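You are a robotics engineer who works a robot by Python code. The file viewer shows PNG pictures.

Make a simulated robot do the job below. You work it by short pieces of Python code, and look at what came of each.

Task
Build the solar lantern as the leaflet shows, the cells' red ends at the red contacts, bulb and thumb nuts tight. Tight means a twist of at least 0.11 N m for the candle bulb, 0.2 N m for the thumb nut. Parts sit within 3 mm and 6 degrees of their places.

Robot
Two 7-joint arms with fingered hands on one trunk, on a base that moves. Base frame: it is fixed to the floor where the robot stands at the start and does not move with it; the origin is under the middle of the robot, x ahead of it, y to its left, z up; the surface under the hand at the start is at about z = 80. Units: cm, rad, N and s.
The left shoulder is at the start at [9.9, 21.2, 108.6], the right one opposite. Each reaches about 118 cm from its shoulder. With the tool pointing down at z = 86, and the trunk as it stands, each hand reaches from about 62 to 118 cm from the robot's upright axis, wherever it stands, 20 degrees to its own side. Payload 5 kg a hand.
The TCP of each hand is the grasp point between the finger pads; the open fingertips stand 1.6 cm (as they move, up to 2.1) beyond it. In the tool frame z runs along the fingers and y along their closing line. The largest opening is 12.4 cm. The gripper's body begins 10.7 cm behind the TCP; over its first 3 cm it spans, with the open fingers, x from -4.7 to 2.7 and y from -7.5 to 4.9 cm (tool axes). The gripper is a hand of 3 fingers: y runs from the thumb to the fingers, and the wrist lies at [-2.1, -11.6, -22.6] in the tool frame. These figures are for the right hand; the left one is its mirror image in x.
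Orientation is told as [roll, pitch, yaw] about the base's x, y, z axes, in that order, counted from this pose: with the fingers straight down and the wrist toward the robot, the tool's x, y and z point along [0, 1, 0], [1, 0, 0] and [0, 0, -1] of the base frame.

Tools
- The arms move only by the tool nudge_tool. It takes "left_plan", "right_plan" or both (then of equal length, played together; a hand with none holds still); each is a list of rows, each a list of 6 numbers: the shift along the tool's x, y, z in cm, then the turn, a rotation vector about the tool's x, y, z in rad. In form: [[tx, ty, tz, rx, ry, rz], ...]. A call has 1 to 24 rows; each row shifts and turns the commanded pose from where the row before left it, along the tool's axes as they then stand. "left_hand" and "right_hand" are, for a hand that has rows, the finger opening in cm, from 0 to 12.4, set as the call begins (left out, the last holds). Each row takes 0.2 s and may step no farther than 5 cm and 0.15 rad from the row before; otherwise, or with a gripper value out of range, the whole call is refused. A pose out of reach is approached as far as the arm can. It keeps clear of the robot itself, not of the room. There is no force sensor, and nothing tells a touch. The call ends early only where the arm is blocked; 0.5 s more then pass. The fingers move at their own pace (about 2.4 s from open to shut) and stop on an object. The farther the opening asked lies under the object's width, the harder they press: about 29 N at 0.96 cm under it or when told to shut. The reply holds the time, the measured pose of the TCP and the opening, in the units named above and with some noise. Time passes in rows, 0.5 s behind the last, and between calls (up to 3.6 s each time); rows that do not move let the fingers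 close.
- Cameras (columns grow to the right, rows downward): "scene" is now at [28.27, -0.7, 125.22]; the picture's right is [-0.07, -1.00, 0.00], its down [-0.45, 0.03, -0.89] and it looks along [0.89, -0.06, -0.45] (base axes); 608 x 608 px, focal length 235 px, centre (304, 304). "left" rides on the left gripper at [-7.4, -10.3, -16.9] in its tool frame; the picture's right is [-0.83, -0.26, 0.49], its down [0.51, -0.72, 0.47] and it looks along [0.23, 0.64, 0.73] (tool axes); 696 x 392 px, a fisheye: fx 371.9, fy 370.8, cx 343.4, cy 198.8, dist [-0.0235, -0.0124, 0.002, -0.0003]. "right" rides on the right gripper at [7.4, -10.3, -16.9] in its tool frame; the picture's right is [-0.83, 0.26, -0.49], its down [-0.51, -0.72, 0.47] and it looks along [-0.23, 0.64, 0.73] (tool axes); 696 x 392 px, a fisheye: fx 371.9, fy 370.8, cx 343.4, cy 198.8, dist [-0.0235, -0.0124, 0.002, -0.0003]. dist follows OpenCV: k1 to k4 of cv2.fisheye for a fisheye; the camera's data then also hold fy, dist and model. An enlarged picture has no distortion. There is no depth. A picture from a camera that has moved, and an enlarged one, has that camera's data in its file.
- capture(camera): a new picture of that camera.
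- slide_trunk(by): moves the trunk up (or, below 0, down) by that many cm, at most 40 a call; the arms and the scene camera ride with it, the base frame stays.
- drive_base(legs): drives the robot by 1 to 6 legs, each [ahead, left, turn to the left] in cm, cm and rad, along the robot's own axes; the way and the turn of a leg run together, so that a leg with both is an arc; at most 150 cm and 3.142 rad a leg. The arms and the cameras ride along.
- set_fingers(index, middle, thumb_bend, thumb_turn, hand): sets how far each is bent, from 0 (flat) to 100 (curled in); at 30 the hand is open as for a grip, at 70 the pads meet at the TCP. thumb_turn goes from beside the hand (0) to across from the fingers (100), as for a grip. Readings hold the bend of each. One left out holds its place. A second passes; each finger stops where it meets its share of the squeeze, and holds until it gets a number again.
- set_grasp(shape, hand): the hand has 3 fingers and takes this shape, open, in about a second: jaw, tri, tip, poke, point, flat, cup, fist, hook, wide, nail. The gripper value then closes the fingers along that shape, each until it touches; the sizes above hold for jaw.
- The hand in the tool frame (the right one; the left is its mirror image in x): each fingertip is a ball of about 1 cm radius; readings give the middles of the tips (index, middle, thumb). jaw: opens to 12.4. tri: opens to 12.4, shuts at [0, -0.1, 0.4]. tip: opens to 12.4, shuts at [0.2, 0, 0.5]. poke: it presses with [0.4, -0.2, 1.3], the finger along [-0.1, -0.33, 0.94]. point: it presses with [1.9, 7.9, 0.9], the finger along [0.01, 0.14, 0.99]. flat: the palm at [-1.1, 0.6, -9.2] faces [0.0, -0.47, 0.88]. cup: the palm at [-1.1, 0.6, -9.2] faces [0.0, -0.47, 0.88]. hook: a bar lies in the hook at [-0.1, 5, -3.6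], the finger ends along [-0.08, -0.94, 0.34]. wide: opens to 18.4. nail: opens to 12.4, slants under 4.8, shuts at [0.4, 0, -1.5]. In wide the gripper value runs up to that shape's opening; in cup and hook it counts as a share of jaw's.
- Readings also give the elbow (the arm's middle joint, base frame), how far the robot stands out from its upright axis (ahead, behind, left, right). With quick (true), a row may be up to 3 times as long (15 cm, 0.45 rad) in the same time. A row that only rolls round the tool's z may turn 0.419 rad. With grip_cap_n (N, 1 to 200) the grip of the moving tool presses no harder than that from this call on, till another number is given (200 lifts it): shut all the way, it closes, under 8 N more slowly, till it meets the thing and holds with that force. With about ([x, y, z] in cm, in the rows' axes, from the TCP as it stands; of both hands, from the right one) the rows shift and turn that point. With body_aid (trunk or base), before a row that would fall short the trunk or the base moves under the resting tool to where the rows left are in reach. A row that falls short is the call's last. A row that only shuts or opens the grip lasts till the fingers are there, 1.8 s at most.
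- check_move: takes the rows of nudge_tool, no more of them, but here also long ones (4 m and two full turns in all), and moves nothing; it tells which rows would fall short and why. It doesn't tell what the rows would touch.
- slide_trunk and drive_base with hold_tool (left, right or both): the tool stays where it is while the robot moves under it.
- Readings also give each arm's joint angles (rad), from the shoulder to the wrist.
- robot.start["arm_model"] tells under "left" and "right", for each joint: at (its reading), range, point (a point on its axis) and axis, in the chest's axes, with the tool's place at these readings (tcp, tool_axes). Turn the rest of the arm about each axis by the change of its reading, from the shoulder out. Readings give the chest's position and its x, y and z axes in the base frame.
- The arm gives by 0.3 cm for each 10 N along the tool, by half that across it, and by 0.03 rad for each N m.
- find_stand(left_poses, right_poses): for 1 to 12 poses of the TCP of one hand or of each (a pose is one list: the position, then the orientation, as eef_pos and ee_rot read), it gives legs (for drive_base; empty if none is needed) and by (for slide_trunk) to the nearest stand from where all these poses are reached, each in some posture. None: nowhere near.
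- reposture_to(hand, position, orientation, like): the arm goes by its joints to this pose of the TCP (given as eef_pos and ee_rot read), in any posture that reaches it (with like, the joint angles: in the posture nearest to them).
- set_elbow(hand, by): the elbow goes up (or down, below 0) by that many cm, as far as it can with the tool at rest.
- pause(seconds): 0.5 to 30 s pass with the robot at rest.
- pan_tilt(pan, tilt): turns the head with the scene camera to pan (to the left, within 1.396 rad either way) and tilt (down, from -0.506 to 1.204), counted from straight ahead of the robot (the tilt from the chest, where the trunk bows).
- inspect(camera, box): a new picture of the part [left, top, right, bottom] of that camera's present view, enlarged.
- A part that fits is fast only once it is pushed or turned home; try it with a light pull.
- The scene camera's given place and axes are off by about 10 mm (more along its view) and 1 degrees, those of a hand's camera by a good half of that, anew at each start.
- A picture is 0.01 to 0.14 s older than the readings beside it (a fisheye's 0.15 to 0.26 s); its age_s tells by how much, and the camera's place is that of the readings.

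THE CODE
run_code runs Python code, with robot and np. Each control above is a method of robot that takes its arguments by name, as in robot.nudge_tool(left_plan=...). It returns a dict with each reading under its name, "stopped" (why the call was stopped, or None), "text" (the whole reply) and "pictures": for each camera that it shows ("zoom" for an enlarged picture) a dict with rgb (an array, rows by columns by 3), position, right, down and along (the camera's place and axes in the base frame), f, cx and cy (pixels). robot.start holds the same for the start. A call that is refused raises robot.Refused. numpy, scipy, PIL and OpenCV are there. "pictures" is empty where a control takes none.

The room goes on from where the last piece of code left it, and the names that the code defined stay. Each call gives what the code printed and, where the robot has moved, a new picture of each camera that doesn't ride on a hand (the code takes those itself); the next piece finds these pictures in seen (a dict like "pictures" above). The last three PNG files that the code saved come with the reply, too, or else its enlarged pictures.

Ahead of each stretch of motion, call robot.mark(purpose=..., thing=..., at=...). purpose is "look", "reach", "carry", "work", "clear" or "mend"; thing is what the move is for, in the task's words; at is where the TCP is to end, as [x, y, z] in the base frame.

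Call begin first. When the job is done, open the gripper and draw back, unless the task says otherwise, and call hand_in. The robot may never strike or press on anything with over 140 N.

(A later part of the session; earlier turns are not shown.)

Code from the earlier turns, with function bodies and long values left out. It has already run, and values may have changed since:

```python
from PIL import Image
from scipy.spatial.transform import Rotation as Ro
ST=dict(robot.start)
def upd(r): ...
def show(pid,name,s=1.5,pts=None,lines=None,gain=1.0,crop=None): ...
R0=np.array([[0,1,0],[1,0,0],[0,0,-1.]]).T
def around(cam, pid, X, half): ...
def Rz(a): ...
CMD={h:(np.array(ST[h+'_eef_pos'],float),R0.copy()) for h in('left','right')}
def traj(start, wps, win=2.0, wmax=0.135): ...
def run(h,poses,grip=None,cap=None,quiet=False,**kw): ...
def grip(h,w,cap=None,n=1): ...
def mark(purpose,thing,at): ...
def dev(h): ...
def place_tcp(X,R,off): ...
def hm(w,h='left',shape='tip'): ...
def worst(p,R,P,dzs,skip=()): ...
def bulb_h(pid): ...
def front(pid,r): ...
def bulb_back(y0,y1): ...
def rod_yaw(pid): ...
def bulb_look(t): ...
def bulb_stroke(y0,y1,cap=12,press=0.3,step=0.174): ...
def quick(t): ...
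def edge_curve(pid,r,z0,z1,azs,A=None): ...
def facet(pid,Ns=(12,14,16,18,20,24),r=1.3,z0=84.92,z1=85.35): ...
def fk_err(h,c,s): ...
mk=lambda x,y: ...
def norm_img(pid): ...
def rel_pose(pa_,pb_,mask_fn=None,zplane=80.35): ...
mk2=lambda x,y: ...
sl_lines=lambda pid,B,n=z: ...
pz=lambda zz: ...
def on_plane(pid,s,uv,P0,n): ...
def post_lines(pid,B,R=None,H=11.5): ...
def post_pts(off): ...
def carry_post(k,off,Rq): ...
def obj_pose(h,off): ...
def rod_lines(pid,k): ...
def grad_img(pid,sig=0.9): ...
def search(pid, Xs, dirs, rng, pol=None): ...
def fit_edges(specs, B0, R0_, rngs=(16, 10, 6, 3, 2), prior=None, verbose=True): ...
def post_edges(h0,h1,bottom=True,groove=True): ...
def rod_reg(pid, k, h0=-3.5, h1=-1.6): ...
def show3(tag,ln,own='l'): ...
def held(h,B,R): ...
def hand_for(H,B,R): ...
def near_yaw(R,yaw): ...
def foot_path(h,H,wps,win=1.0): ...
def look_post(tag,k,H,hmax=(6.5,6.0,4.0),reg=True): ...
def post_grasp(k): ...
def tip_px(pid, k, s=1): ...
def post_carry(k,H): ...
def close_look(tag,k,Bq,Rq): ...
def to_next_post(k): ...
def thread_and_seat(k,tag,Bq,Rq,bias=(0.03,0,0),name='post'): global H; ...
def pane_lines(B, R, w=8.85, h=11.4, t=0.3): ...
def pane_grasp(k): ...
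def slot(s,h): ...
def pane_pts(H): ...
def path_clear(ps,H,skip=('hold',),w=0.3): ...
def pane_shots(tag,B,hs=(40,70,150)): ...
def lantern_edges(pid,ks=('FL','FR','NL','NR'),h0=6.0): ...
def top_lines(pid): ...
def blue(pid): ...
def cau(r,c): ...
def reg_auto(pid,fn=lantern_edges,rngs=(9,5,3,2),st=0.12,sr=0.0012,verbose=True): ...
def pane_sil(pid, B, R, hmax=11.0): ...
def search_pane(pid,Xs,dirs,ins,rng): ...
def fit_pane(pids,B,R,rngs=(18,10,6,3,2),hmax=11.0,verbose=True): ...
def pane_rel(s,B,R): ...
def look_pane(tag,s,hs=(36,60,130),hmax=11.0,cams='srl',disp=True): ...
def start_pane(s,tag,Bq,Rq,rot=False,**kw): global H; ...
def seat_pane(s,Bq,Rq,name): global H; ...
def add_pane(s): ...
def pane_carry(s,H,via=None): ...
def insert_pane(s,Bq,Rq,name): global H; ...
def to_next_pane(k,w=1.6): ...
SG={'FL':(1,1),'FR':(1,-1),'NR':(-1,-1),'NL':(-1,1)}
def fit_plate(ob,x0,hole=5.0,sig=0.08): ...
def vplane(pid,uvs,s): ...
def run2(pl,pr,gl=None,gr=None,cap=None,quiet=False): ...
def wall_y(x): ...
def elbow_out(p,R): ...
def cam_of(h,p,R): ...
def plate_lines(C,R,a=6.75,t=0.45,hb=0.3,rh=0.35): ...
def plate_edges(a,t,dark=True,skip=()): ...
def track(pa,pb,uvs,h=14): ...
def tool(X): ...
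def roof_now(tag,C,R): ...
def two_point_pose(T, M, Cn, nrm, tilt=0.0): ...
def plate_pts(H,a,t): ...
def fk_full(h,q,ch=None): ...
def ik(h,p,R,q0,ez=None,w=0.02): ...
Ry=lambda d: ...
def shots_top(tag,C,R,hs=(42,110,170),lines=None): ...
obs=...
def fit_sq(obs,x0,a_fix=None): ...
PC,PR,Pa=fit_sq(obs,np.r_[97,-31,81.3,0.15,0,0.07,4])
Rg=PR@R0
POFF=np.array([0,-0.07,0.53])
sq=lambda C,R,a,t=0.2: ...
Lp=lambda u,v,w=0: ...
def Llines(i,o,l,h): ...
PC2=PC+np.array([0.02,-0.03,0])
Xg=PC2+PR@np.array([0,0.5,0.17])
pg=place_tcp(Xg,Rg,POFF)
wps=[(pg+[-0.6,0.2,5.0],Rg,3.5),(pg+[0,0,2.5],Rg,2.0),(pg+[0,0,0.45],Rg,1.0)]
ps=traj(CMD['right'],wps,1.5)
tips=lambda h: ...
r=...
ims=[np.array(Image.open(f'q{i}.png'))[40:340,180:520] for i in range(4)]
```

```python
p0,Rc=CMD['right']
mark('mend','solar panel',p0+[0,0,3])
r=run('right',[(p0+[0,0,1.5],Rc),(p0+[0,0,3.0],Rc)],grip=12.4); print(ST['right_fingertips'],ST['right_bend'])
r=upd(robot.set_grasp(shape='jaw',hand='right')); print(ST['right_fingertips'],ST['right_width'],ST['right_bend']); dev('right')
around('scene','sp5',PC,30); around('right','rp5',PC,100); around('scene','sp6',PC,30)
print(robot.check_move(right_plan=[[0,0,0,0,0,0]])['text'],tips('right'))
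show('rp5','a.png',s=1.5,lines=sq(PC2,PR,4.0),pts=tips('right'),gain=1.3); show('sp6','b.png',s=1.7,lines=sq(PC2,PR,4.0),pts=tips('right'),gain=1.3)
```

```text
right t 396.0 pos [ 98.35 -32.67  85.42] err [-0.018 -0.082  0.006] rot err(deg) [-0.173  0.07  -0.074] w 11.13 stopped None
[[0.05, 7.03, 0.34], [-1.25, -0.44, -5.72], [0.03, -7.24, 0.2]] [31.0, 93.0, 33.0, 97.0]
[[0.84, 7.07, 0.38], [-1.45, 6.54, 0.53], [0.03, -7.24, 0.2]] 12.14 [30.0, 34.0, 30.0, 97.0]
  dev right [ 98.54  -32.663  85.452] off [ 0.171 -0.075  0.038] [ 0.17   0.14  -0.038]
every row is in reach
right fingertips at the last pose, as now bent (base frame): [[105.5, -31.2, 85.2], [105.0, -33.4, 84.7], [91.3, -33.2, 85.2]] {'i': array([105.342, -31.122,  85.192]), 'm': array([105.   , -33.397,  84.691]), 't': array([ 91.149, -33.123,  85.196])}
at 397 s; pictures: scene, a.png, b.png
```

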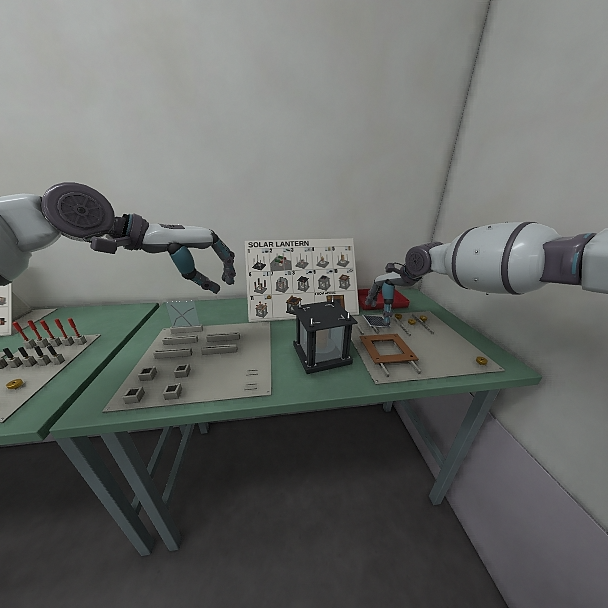

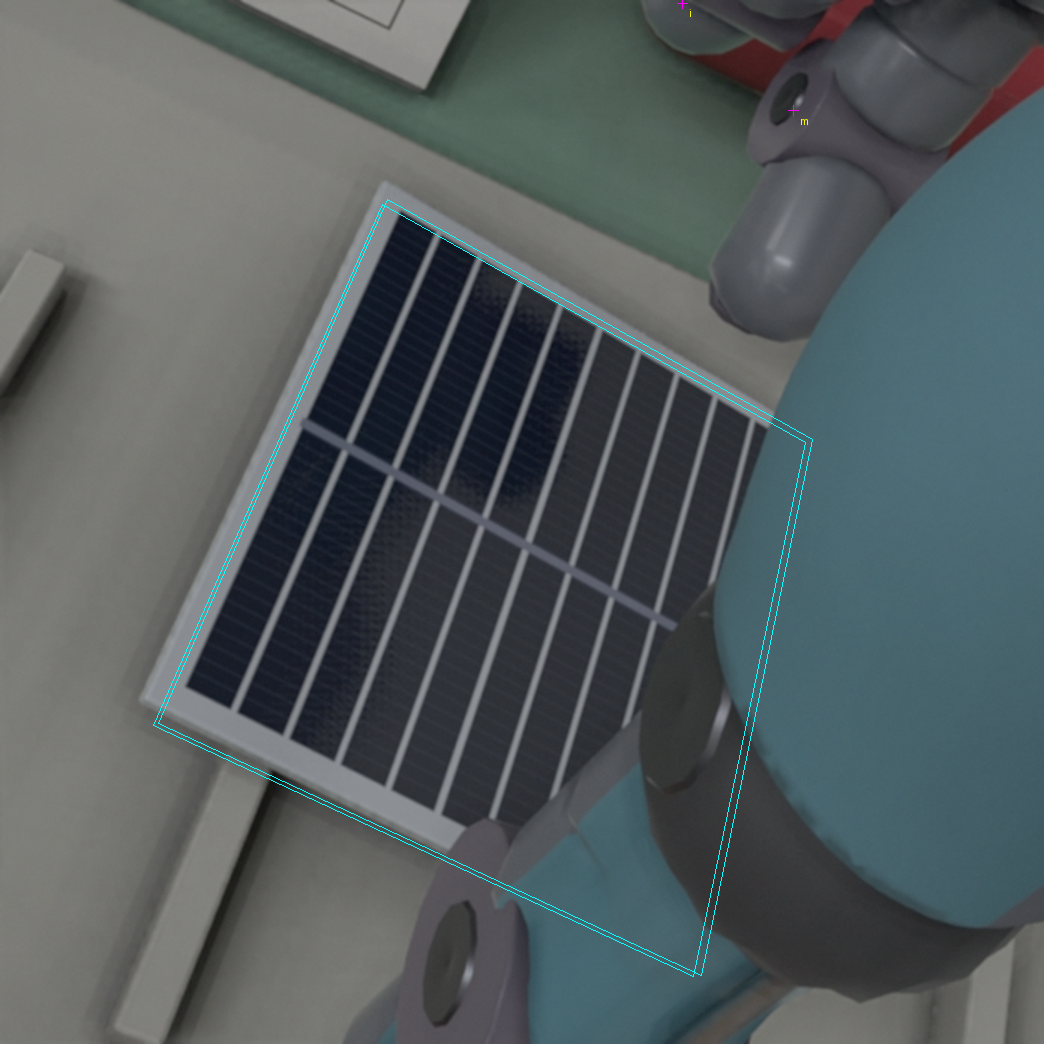

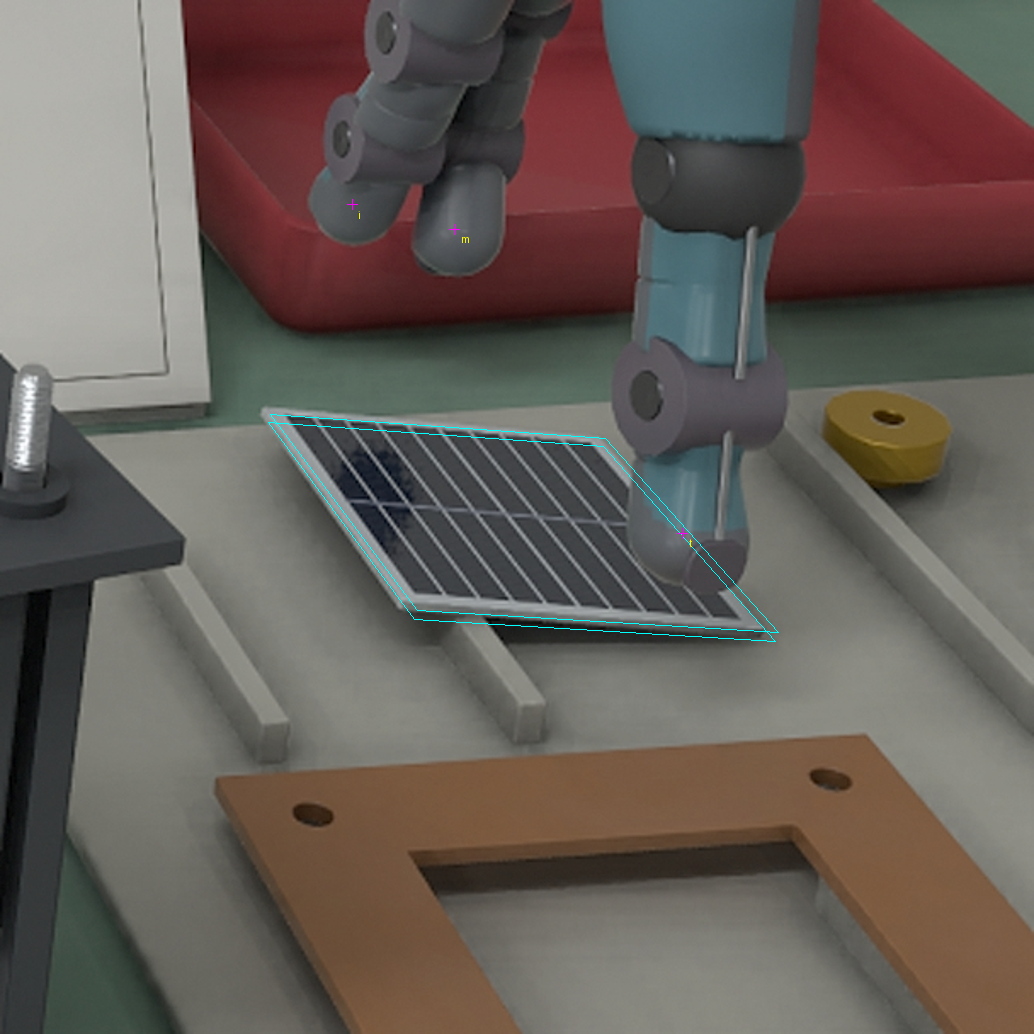

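```python
ob2={'sp6':(1.7,{'FL':(263,407),'NL':(401,603),'NR':(769,626),'FR':(602,436)}),'rp5':(1.5,{'FL':(385,181),'NL':(142,698)})}
for pid,(s,dd) in ob2.items():
    Xs={k:on_plane(pid,np.array(uv)/s,PC,PR[:,2]) for k,uv in dd.items()}
    print(pid,{k:np.round(PR.T@(X-PC)-np.r_[np.array(SG[k])*4.0,0],2) for k,X in Xs.items()})
for pid,(s,dd) in {'sp1':obs['sp1'],'rp2':(1.5,{'FL':(360,143),'NL':(185,609)})}.items():
    Xs={k:on_plane(pid,np.array(uv)/s,PC,PR[:,2]) for k,uv in dd.items()}
    print(pid,{k:np.round(PR.T@(X-PC)-np.r_[np.array(SG[k])*4.0,0],2) for k,X in Xs.items()})
```

```text
Traceback (most recent call last):
  File "code241", line 3, in <module>
    Xs={k:on_plane(pid,np.array(uv)/s,PC,PR[:,2]) for k,uv in dd.items()}
          ~~~~~~~~^^^^^^^^^^^^^^^^^^^^^^^^^^^^^^^
TypeError: on_plane() missing 1 required positional argument: 'n'
at 397 s; pictures: none, as the robot has not moved
```

```python
for pid,(s,dd) in {**ob2,'sp1':obs['sp1'],'rp2':(1.5,{'FL':(360,143),'NL':(185,609)})}.items():
    Xs={k:on_plane(pid,s,np.array(uv),PC,PR[:,2]) for k,uv in dd.items()}
    print(pid,{k:np.round(PR.T@(X-PC)-np.r_[np.array(SG[k])*4.0,0],2)[:2] for k,X in Xs.items()})
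```

```text
sp6 {'FL': array([0.39, 0.02]), 'NL': array([0.31, 0.21]), 'NR': array([0.3 , 0.04]), 'FR': array([0.16, 0.  ])}
rp5 {'FL': array([0.28, 0.12]), 'NL': array([0.2 , 0.29])}
sp1 {'FL': array([-0.26,  0.15]), 'FR': array([-0.32,  0.25]), 'NR': array([-0.21,  0.22]), 'NL': array([-0.21,  0.15])}
rp2 {'FL': array([-0.03,  0.05]), 'NL': array([-0.03,  0.06])}
at 397 s; pictures: none, as the robot has not moved
```

```python
PC3=PC+PR@np.array([0.3,0.15,0]); PR3=PR@Rz(np.radians(-1.2))
yawP=np.degrees(np.arctan2(PR3[1,0],PR3[0,0])); print(yawP)
def Rgr(roll,pitch=0): return Rz(np.radians(yawP))@Ro.from_euler('xy',[roll,pitch],degrees=True).as_matrix()@R0
Rg=Rgr(4.5,-0.5)
Xg=PC3+PR3@np.array([0,0.7,0.14]); pg=place_tcp(Xg,Rg,np.array([0,-0.05,0.6]))-np.array([0.1,-0.05,0]); print(pg)
mark('reach','solar panel',pg)
p0,Rc=CMD['right']
ps=traj(CMD['right'],[(pg+[0,0,1.9],Rg,0.6)],1.0); print(len(ps))
r=run('right',ps+[ps[-1]],grip=9.5); dev('right'); print(ST['right_fingertips'],ST['right_bend'])
around('scene','sp7',PC,30); around('right','rp7',PC,110); around('scene','sp8',PC,30)
print(robot.check_move(right_plan=[[0,0,0,0,0,0]])['text'],tips('right'))
show('rp7','a.png',s=1.5,lines=sq(PC3,PR3,4.0),pts=tips('right'),gain=1.3); show('sp8','b.png',s=1.7,lines=sq(PC3,PR3,4.0),pts=tips('right'),gain=1.3)
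```

```text
3.529013814158755
[ 98.506 -32.102  82.064]
4
right t 398.4 pos [ 98.55 -32.18  84.03] err [ 0.044 -0.078  0.066] rot err(deg) [-0.037  0.097 -0.034] w 9.57 stopped None
  dev right [ 98.695 -32.168  83.967] off [ 0.189 -0.066  0.003] [-0.128  0.034  0.108]
[[0.78, 5.4, 0.53], [-1.59, 5.67, 0.53], [-0.02, -5.68, 0.37]] [41.0, 40.0, 38.0, 99.0]
every row is in reach
right fingertips at the last pose, as now bent (base frame): [[103.9, -31.0, 83.6], [104.3, -33.4, 83.4], [93.0, -32.5, 83.5]] {'i': array([103.849, -30.952,  83.544]), 'm': array([104.266, -33.293,  83.36 ]), 't': array([ 92.84 , -32.442,  83.544])}
at 398 s; pictures: scene, a.png, b.png
```

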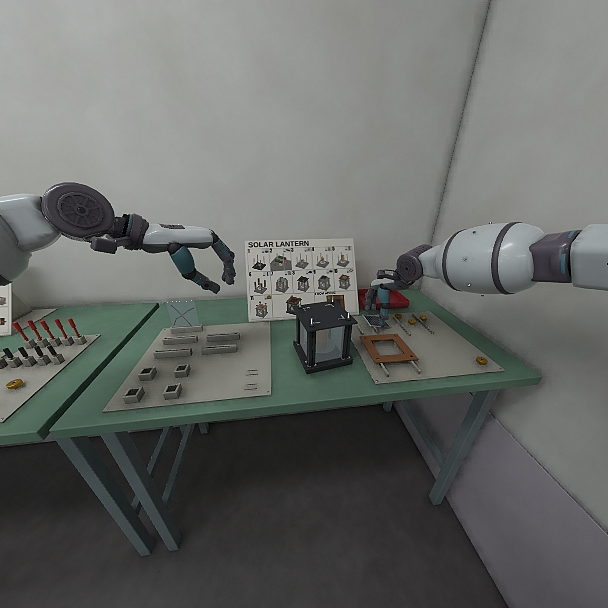

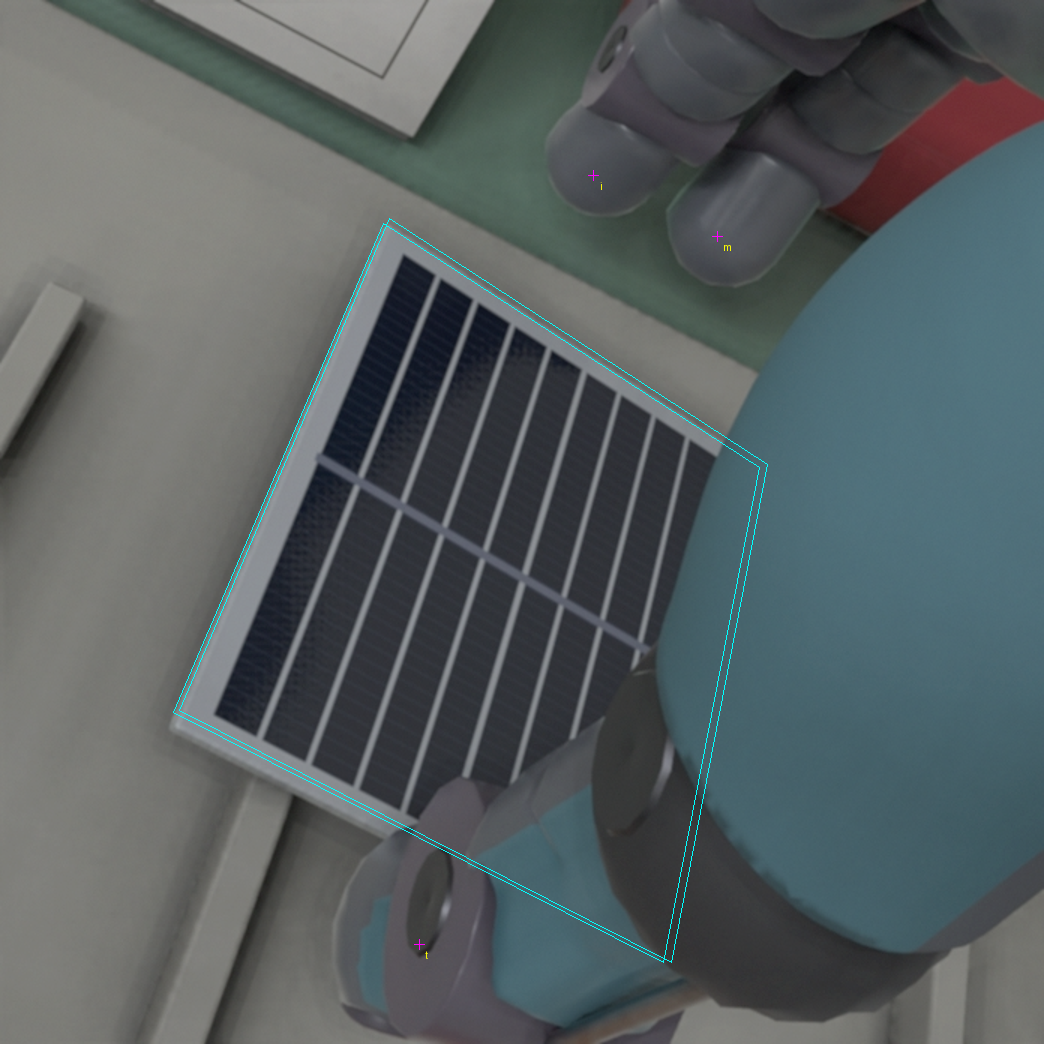

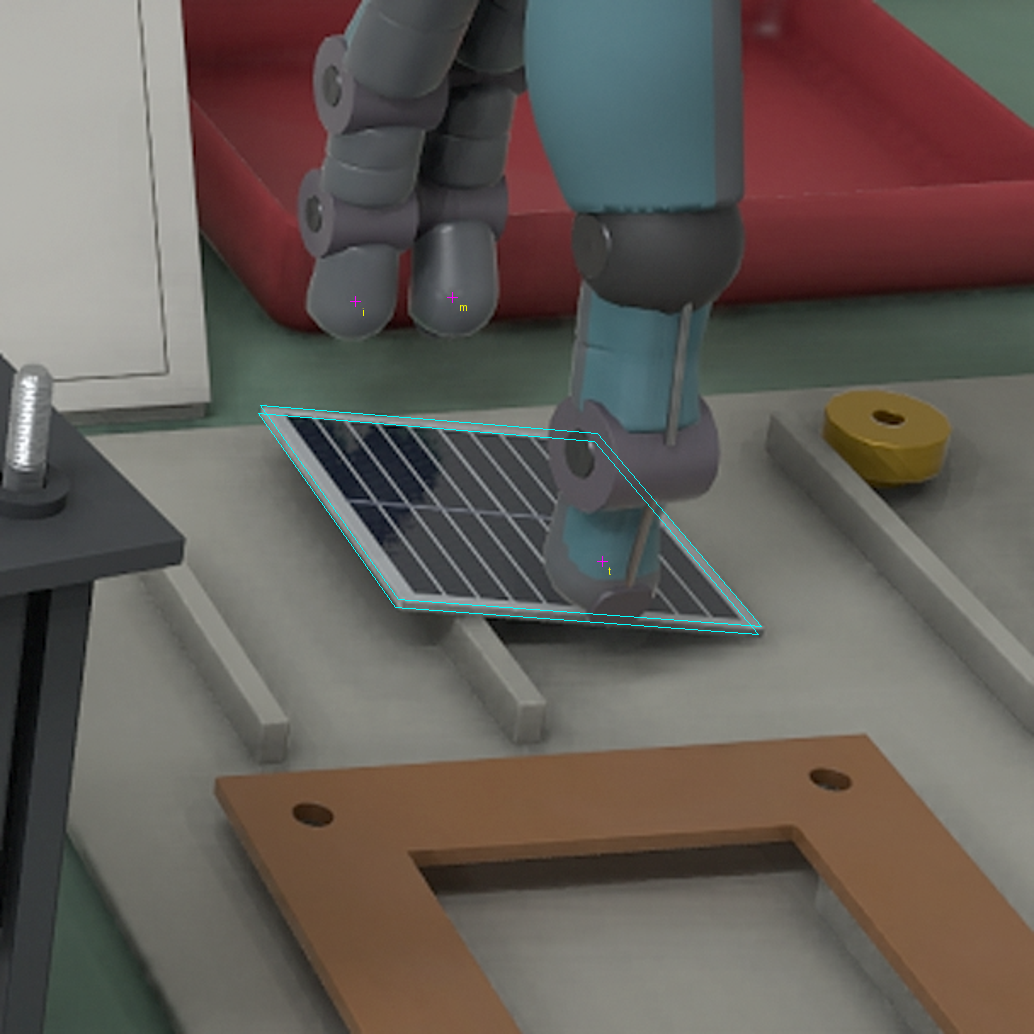

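```python
p0,Rc=CMD['right']
ps=[(p0+np.array([-0.1*min(1,s*2),0,-1.97*s]),Rc) for s in(0.35,0.7,0.9,1.0)]
r=run('right',ps+[ps[-1]]); dev('right'); print(ST['right_fingertips'],ST['right_bend'])
around('scene','sp9',PC,25); around('right','rp9',PC,110)
print(tips('right'))
show('rp9','a.png',s=1.5,lines=sq(PC3,PR3,4.0),pts=tips('right'),gain=1.3); show('sp9','b.png',s=1.7,lines=sq(PC3,PR3,4.0),pts=tips('right'),gain=1.3)
```

```text
right t 399.8 pos [ 98.55 -32.19  82.  ] err [ 0.144 -0.088  0.006] rot err(deg) [-0.094  0.093  0.137] w 9.58 stopped None
  dev right [ 98.608 -32.077  81.9  ] off [ 0.202  0.026 -0.094] [0.024 0.049 0.189]
[[0.84, 5.72, 0.43], [-1.63, 5.71, 0.54], [-0.02, -5.89, 0.4]] [39.0, 39.0, 39.0, 99.0]
{'i': array([104.064, -30.88 ,  81.681]), 'm': array([104.208, -33.33 ,  81.377]), 't': array([ 92.53 , -32.453,  81.542])}
at 400 s; pictures: scene, a.png, b.png
```

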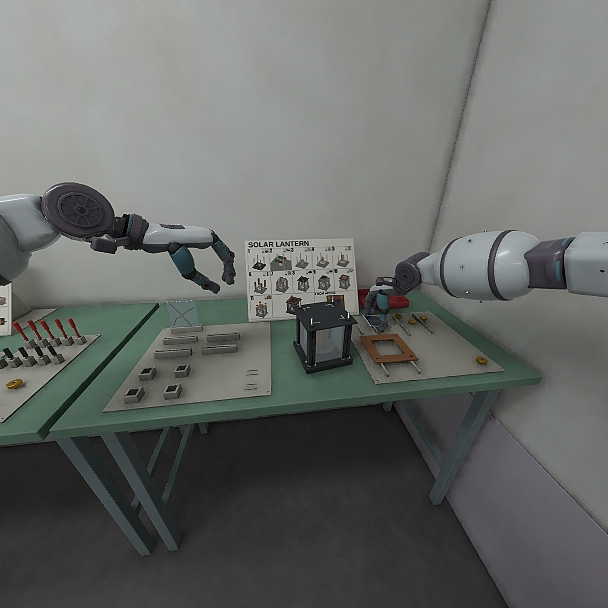

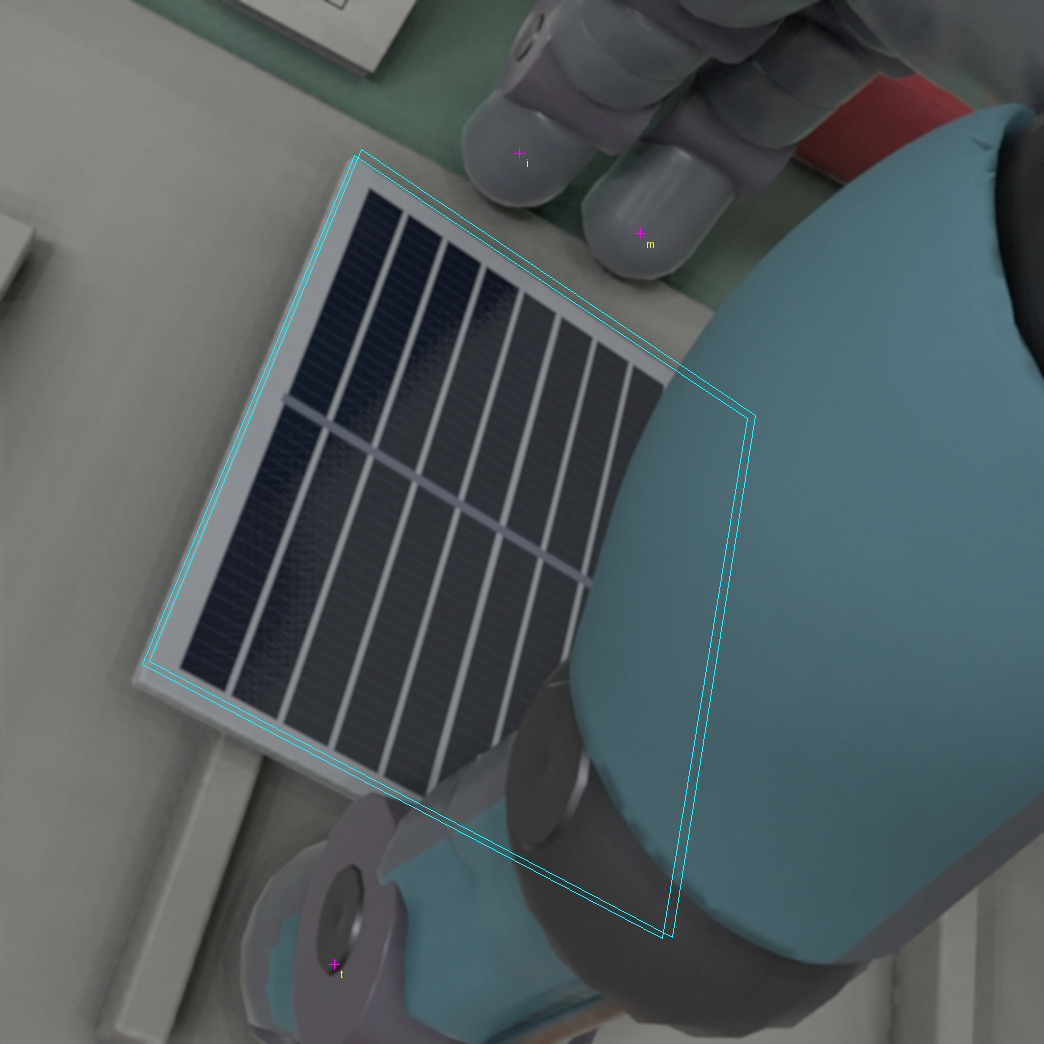

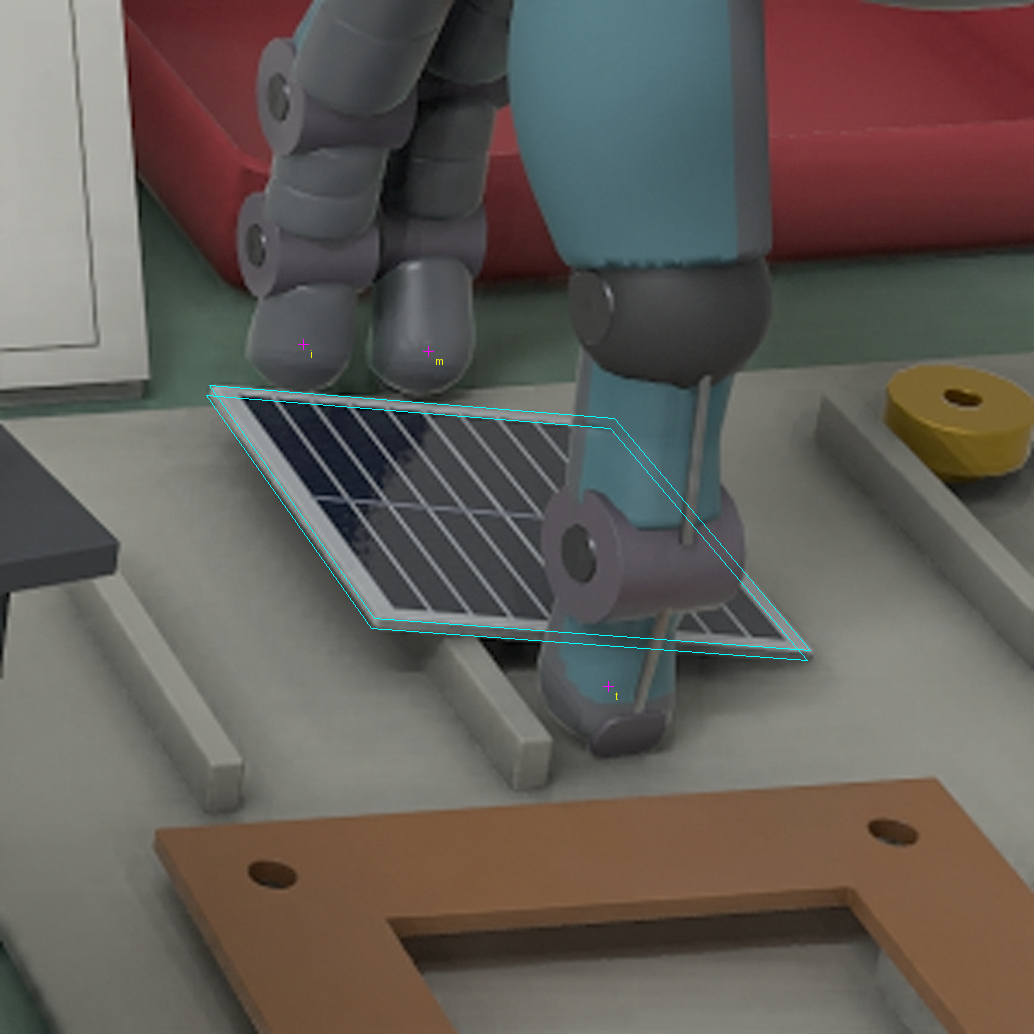

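```python
r=grip('right',6.8,14,3); dev('right'); print(ST['right_fingertips'],ST['right_bend'])
around('scene','sp10',PC,25); around('right','rp10',PC,110)
print(tips('right'))
show('rp10','a.png',s=1.5,lines=sq(PC3,PR3,4.0),pts=tips('right'),gain=1.3); show('sp10','b.png',s=1.7,lines=sq(PC3,PR3,4.0),pts=tips('right'),gain=1.3)
```

```text
right t 400.9 pos [ 98.53 -32.15  82.09] err [ 0.124 -0.048  0.096] rot err(deg) [-0.098  0.15   0.195] w 8.11 stopped None
  tips [[0.89, 4.64, 0.47], [-1.6, 5.56, 0.45], [-0.03, -4.93, 0.42]] bend [47.0, 40.0, 45.0, 99.0]
  dev right [ 98.47  -32.218  82.016] off [ 0.064 -0.116  0.022] [-0.114  0.193  0.137]
[[0.89, 4.64, 0.47], [-1.6, 5.56, 0.45], [-0.03, -4.93, 0.42]] [47.0, 40.0, 45.0, 99.0]
{'i': array([102.984, -30.894,  81.636]), 'm': array([104.056, -33.316,  81.468]), 't': array([ 93.489, -32.402,  81.53 ])}
at 401 s; pictures: scene, a.png, b.png
```

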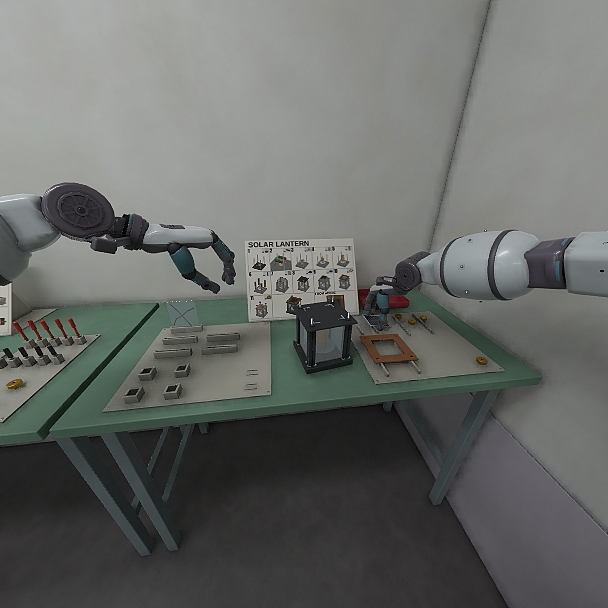

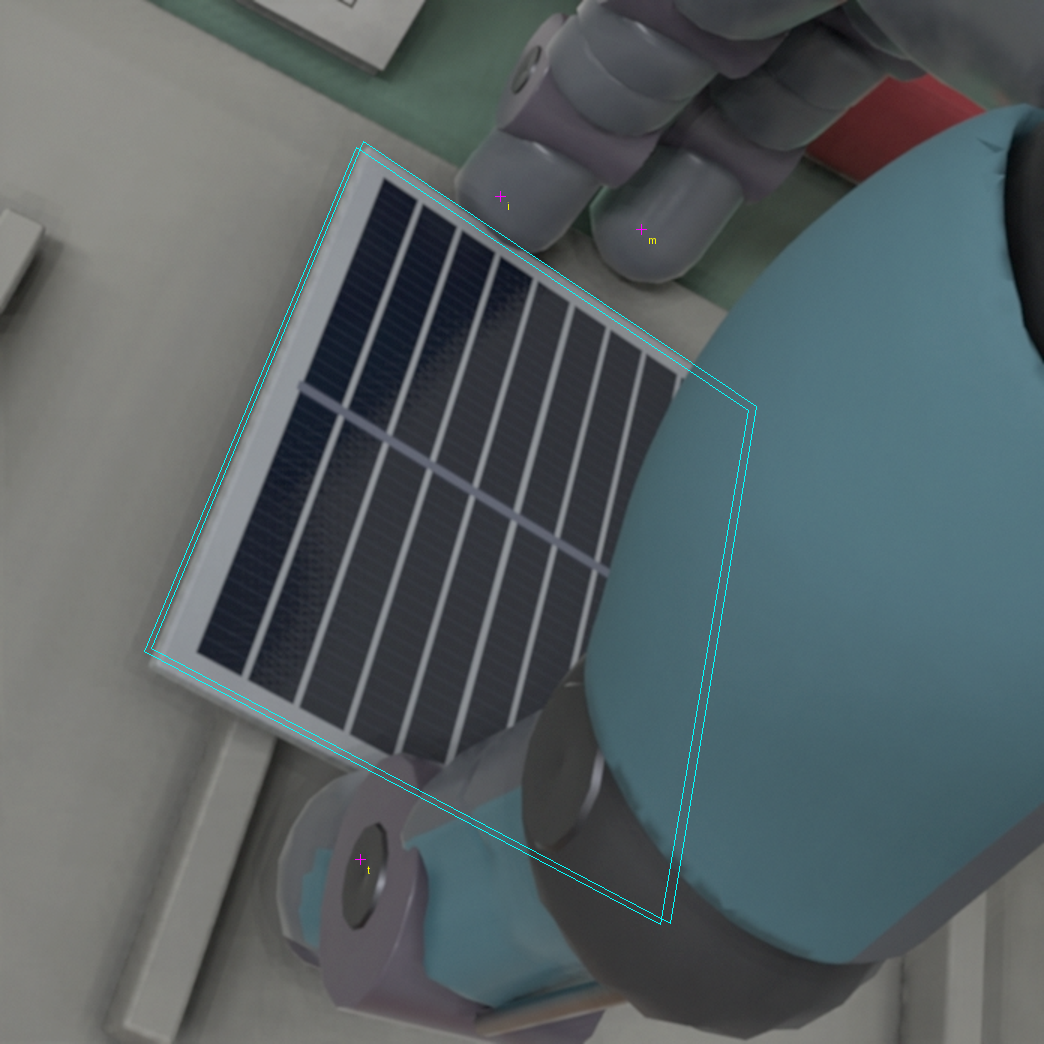

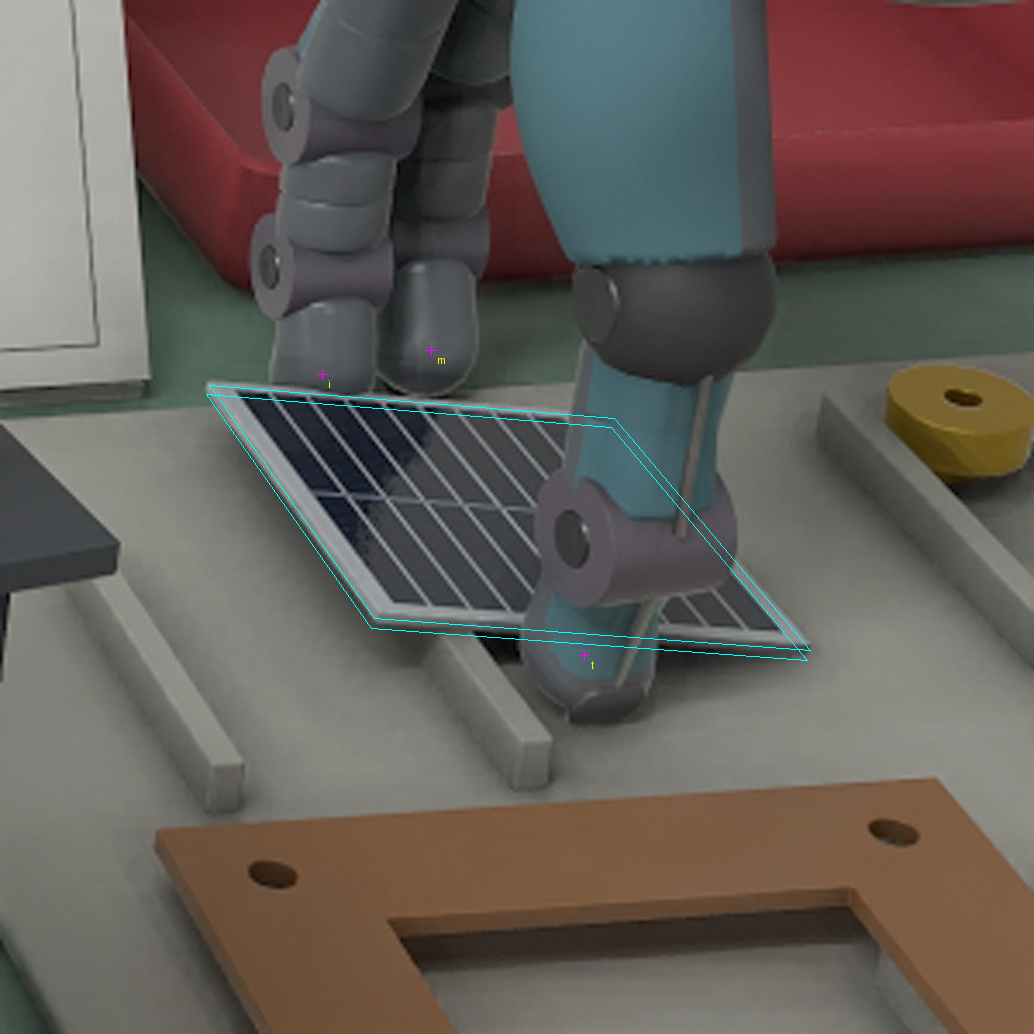

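```python
r=upd(robot.set_fingers(index=60,middle=34,hand='right')); print(ST['right_fingertips'],ST['right_bend'],ST['right_width']); dev('right')
around('scene','sp11',PC,25); around('right','rp11',PC,110)
print(tips('right'))
show('rp11','a.png',s=1.5,lines=sq(PC3,PR3,4.0),pts=tips('right'),gain=1.3); show('sp11','b.png',s=1.7,lines=sq(PC3,PR3,4.0),pts=tips('right'),gain=1.3)
```

```text
[[0.97, 4.77, 0.45], [-1.59, 6.65, 0.54], [0.04, -4.71, 0.42]] [45.0, 34.0, 46.0, 100.0] 8.02
  dev right [ 98.542 -32.106  82.053] off [ 0.136 -0.004  0.059] [-0.162  0.179  0.116]
{'i': array([103.108, -30.808,  81.663]), 'm': array([105.144, -33.232,  81.389]), 't': array([ 93.704, -32.319,  81.537])}
at 402 s; pictures: scene, a.png, b.png
```

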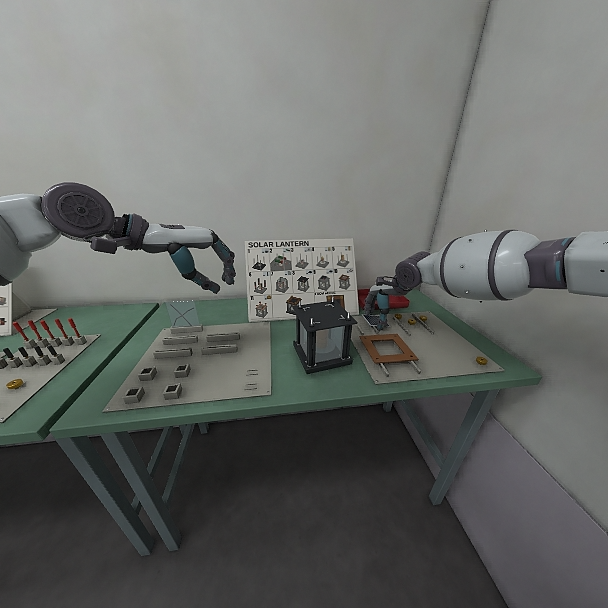

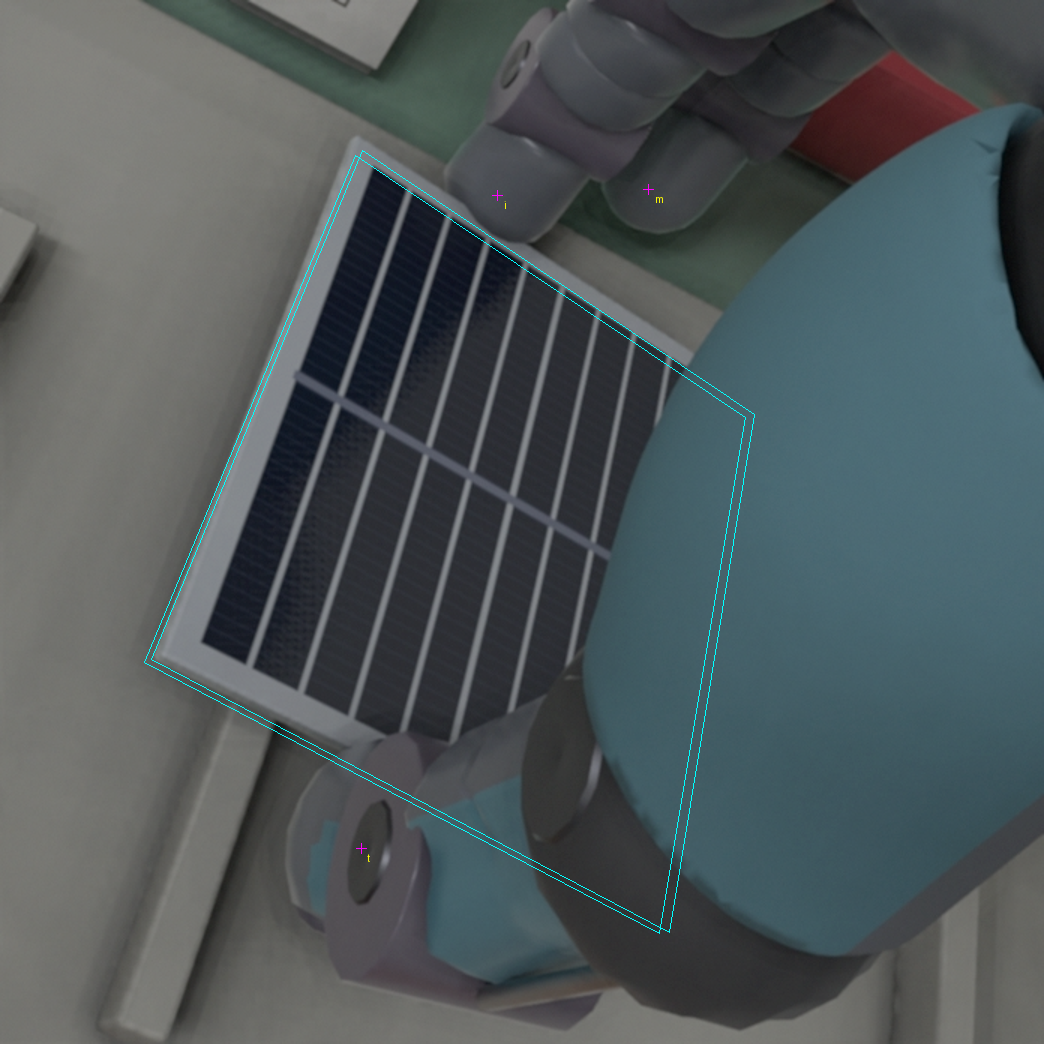

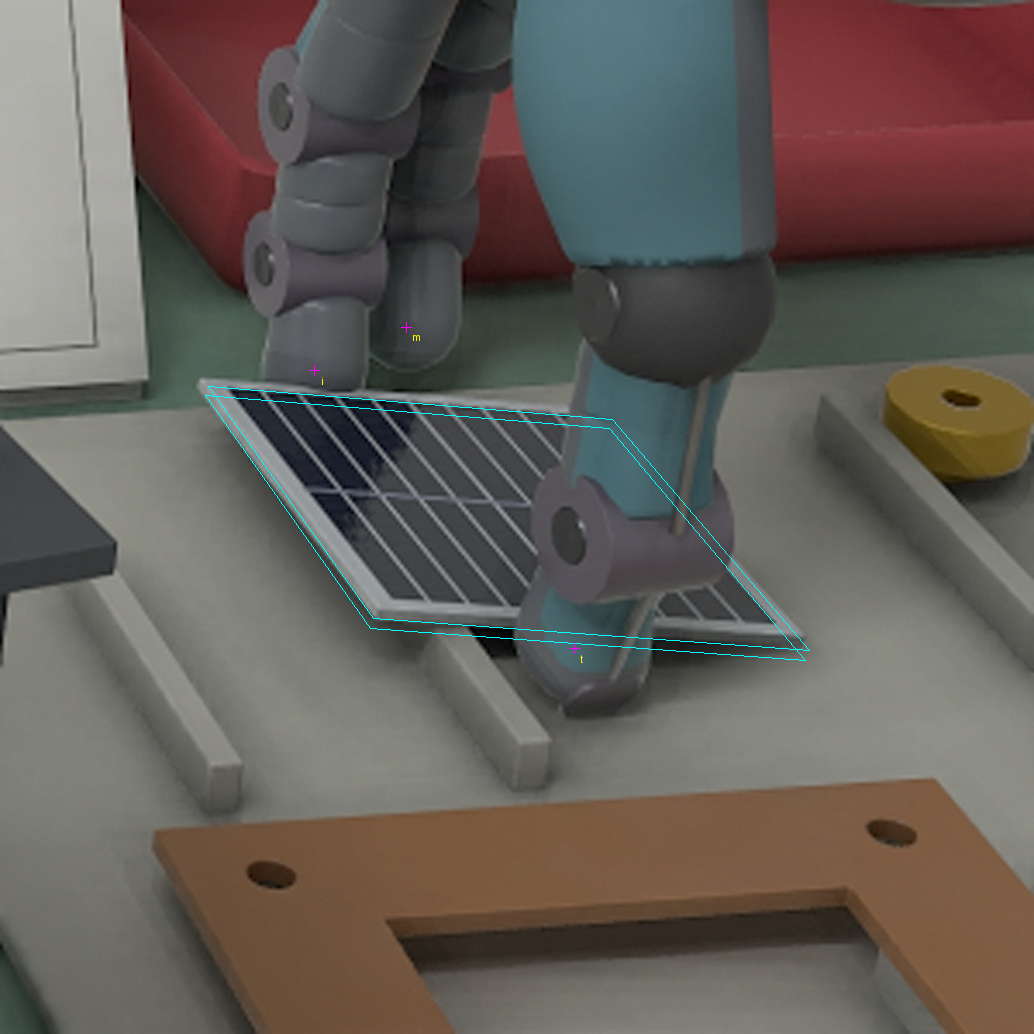

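```python
p0,Rc=CMD['right']
mark('carry','solar panel',p0+[0,0,3])
ps=[(p0+np.array([0,0,s]),Rc) for s in(0.4,1.1,1.9,2.7,3.0)]
r=run('right',ps+[ps[-1]]); dev('right'); print(ST['right_fingertips'],ST['right_bend'])
PCl=PC3+PR3@np.array([0.3,0,0])+[0,0,3]
around('scene','sp12',PCl,25); around('right','rp12',PCl,110); around('left','lp12',PCl,35)
show('rp12','a.png',s=1.5,lines=sq(PCl,PR3,4.0),pts=tips('right'),gain=1.3); show('sp12','b.png',s=1.7,lines=sq(PCl,PR3,4.0),pts=tips('right'),gain=1.3); show('lp12','c.png',s=1.5,lines=sq(PCl,PR3,4.0),pts=tips('right'),gain=1.3)
```

```text
right t 403.2 pos [ 98.52 -32.3   84.96] err [ 0.114 -0.198 -0.034] rot err(deg) [-0.033  0.04   0.08 ] w 6.88 stopped None
  dev right [ 98.52  -32.21   84.979] off [ 0.114 -0.108 -0.015] [0.023 0.054 0.011]
[[1.02, 4.24, 0.64], [-1.59, 6.65, 0.54], [-0.01, -4.09, 0.39]] [48.0, 34.0, 48.0, 100.0]
at 403 s; pictures: scene, a.png, b.png, c.png
```

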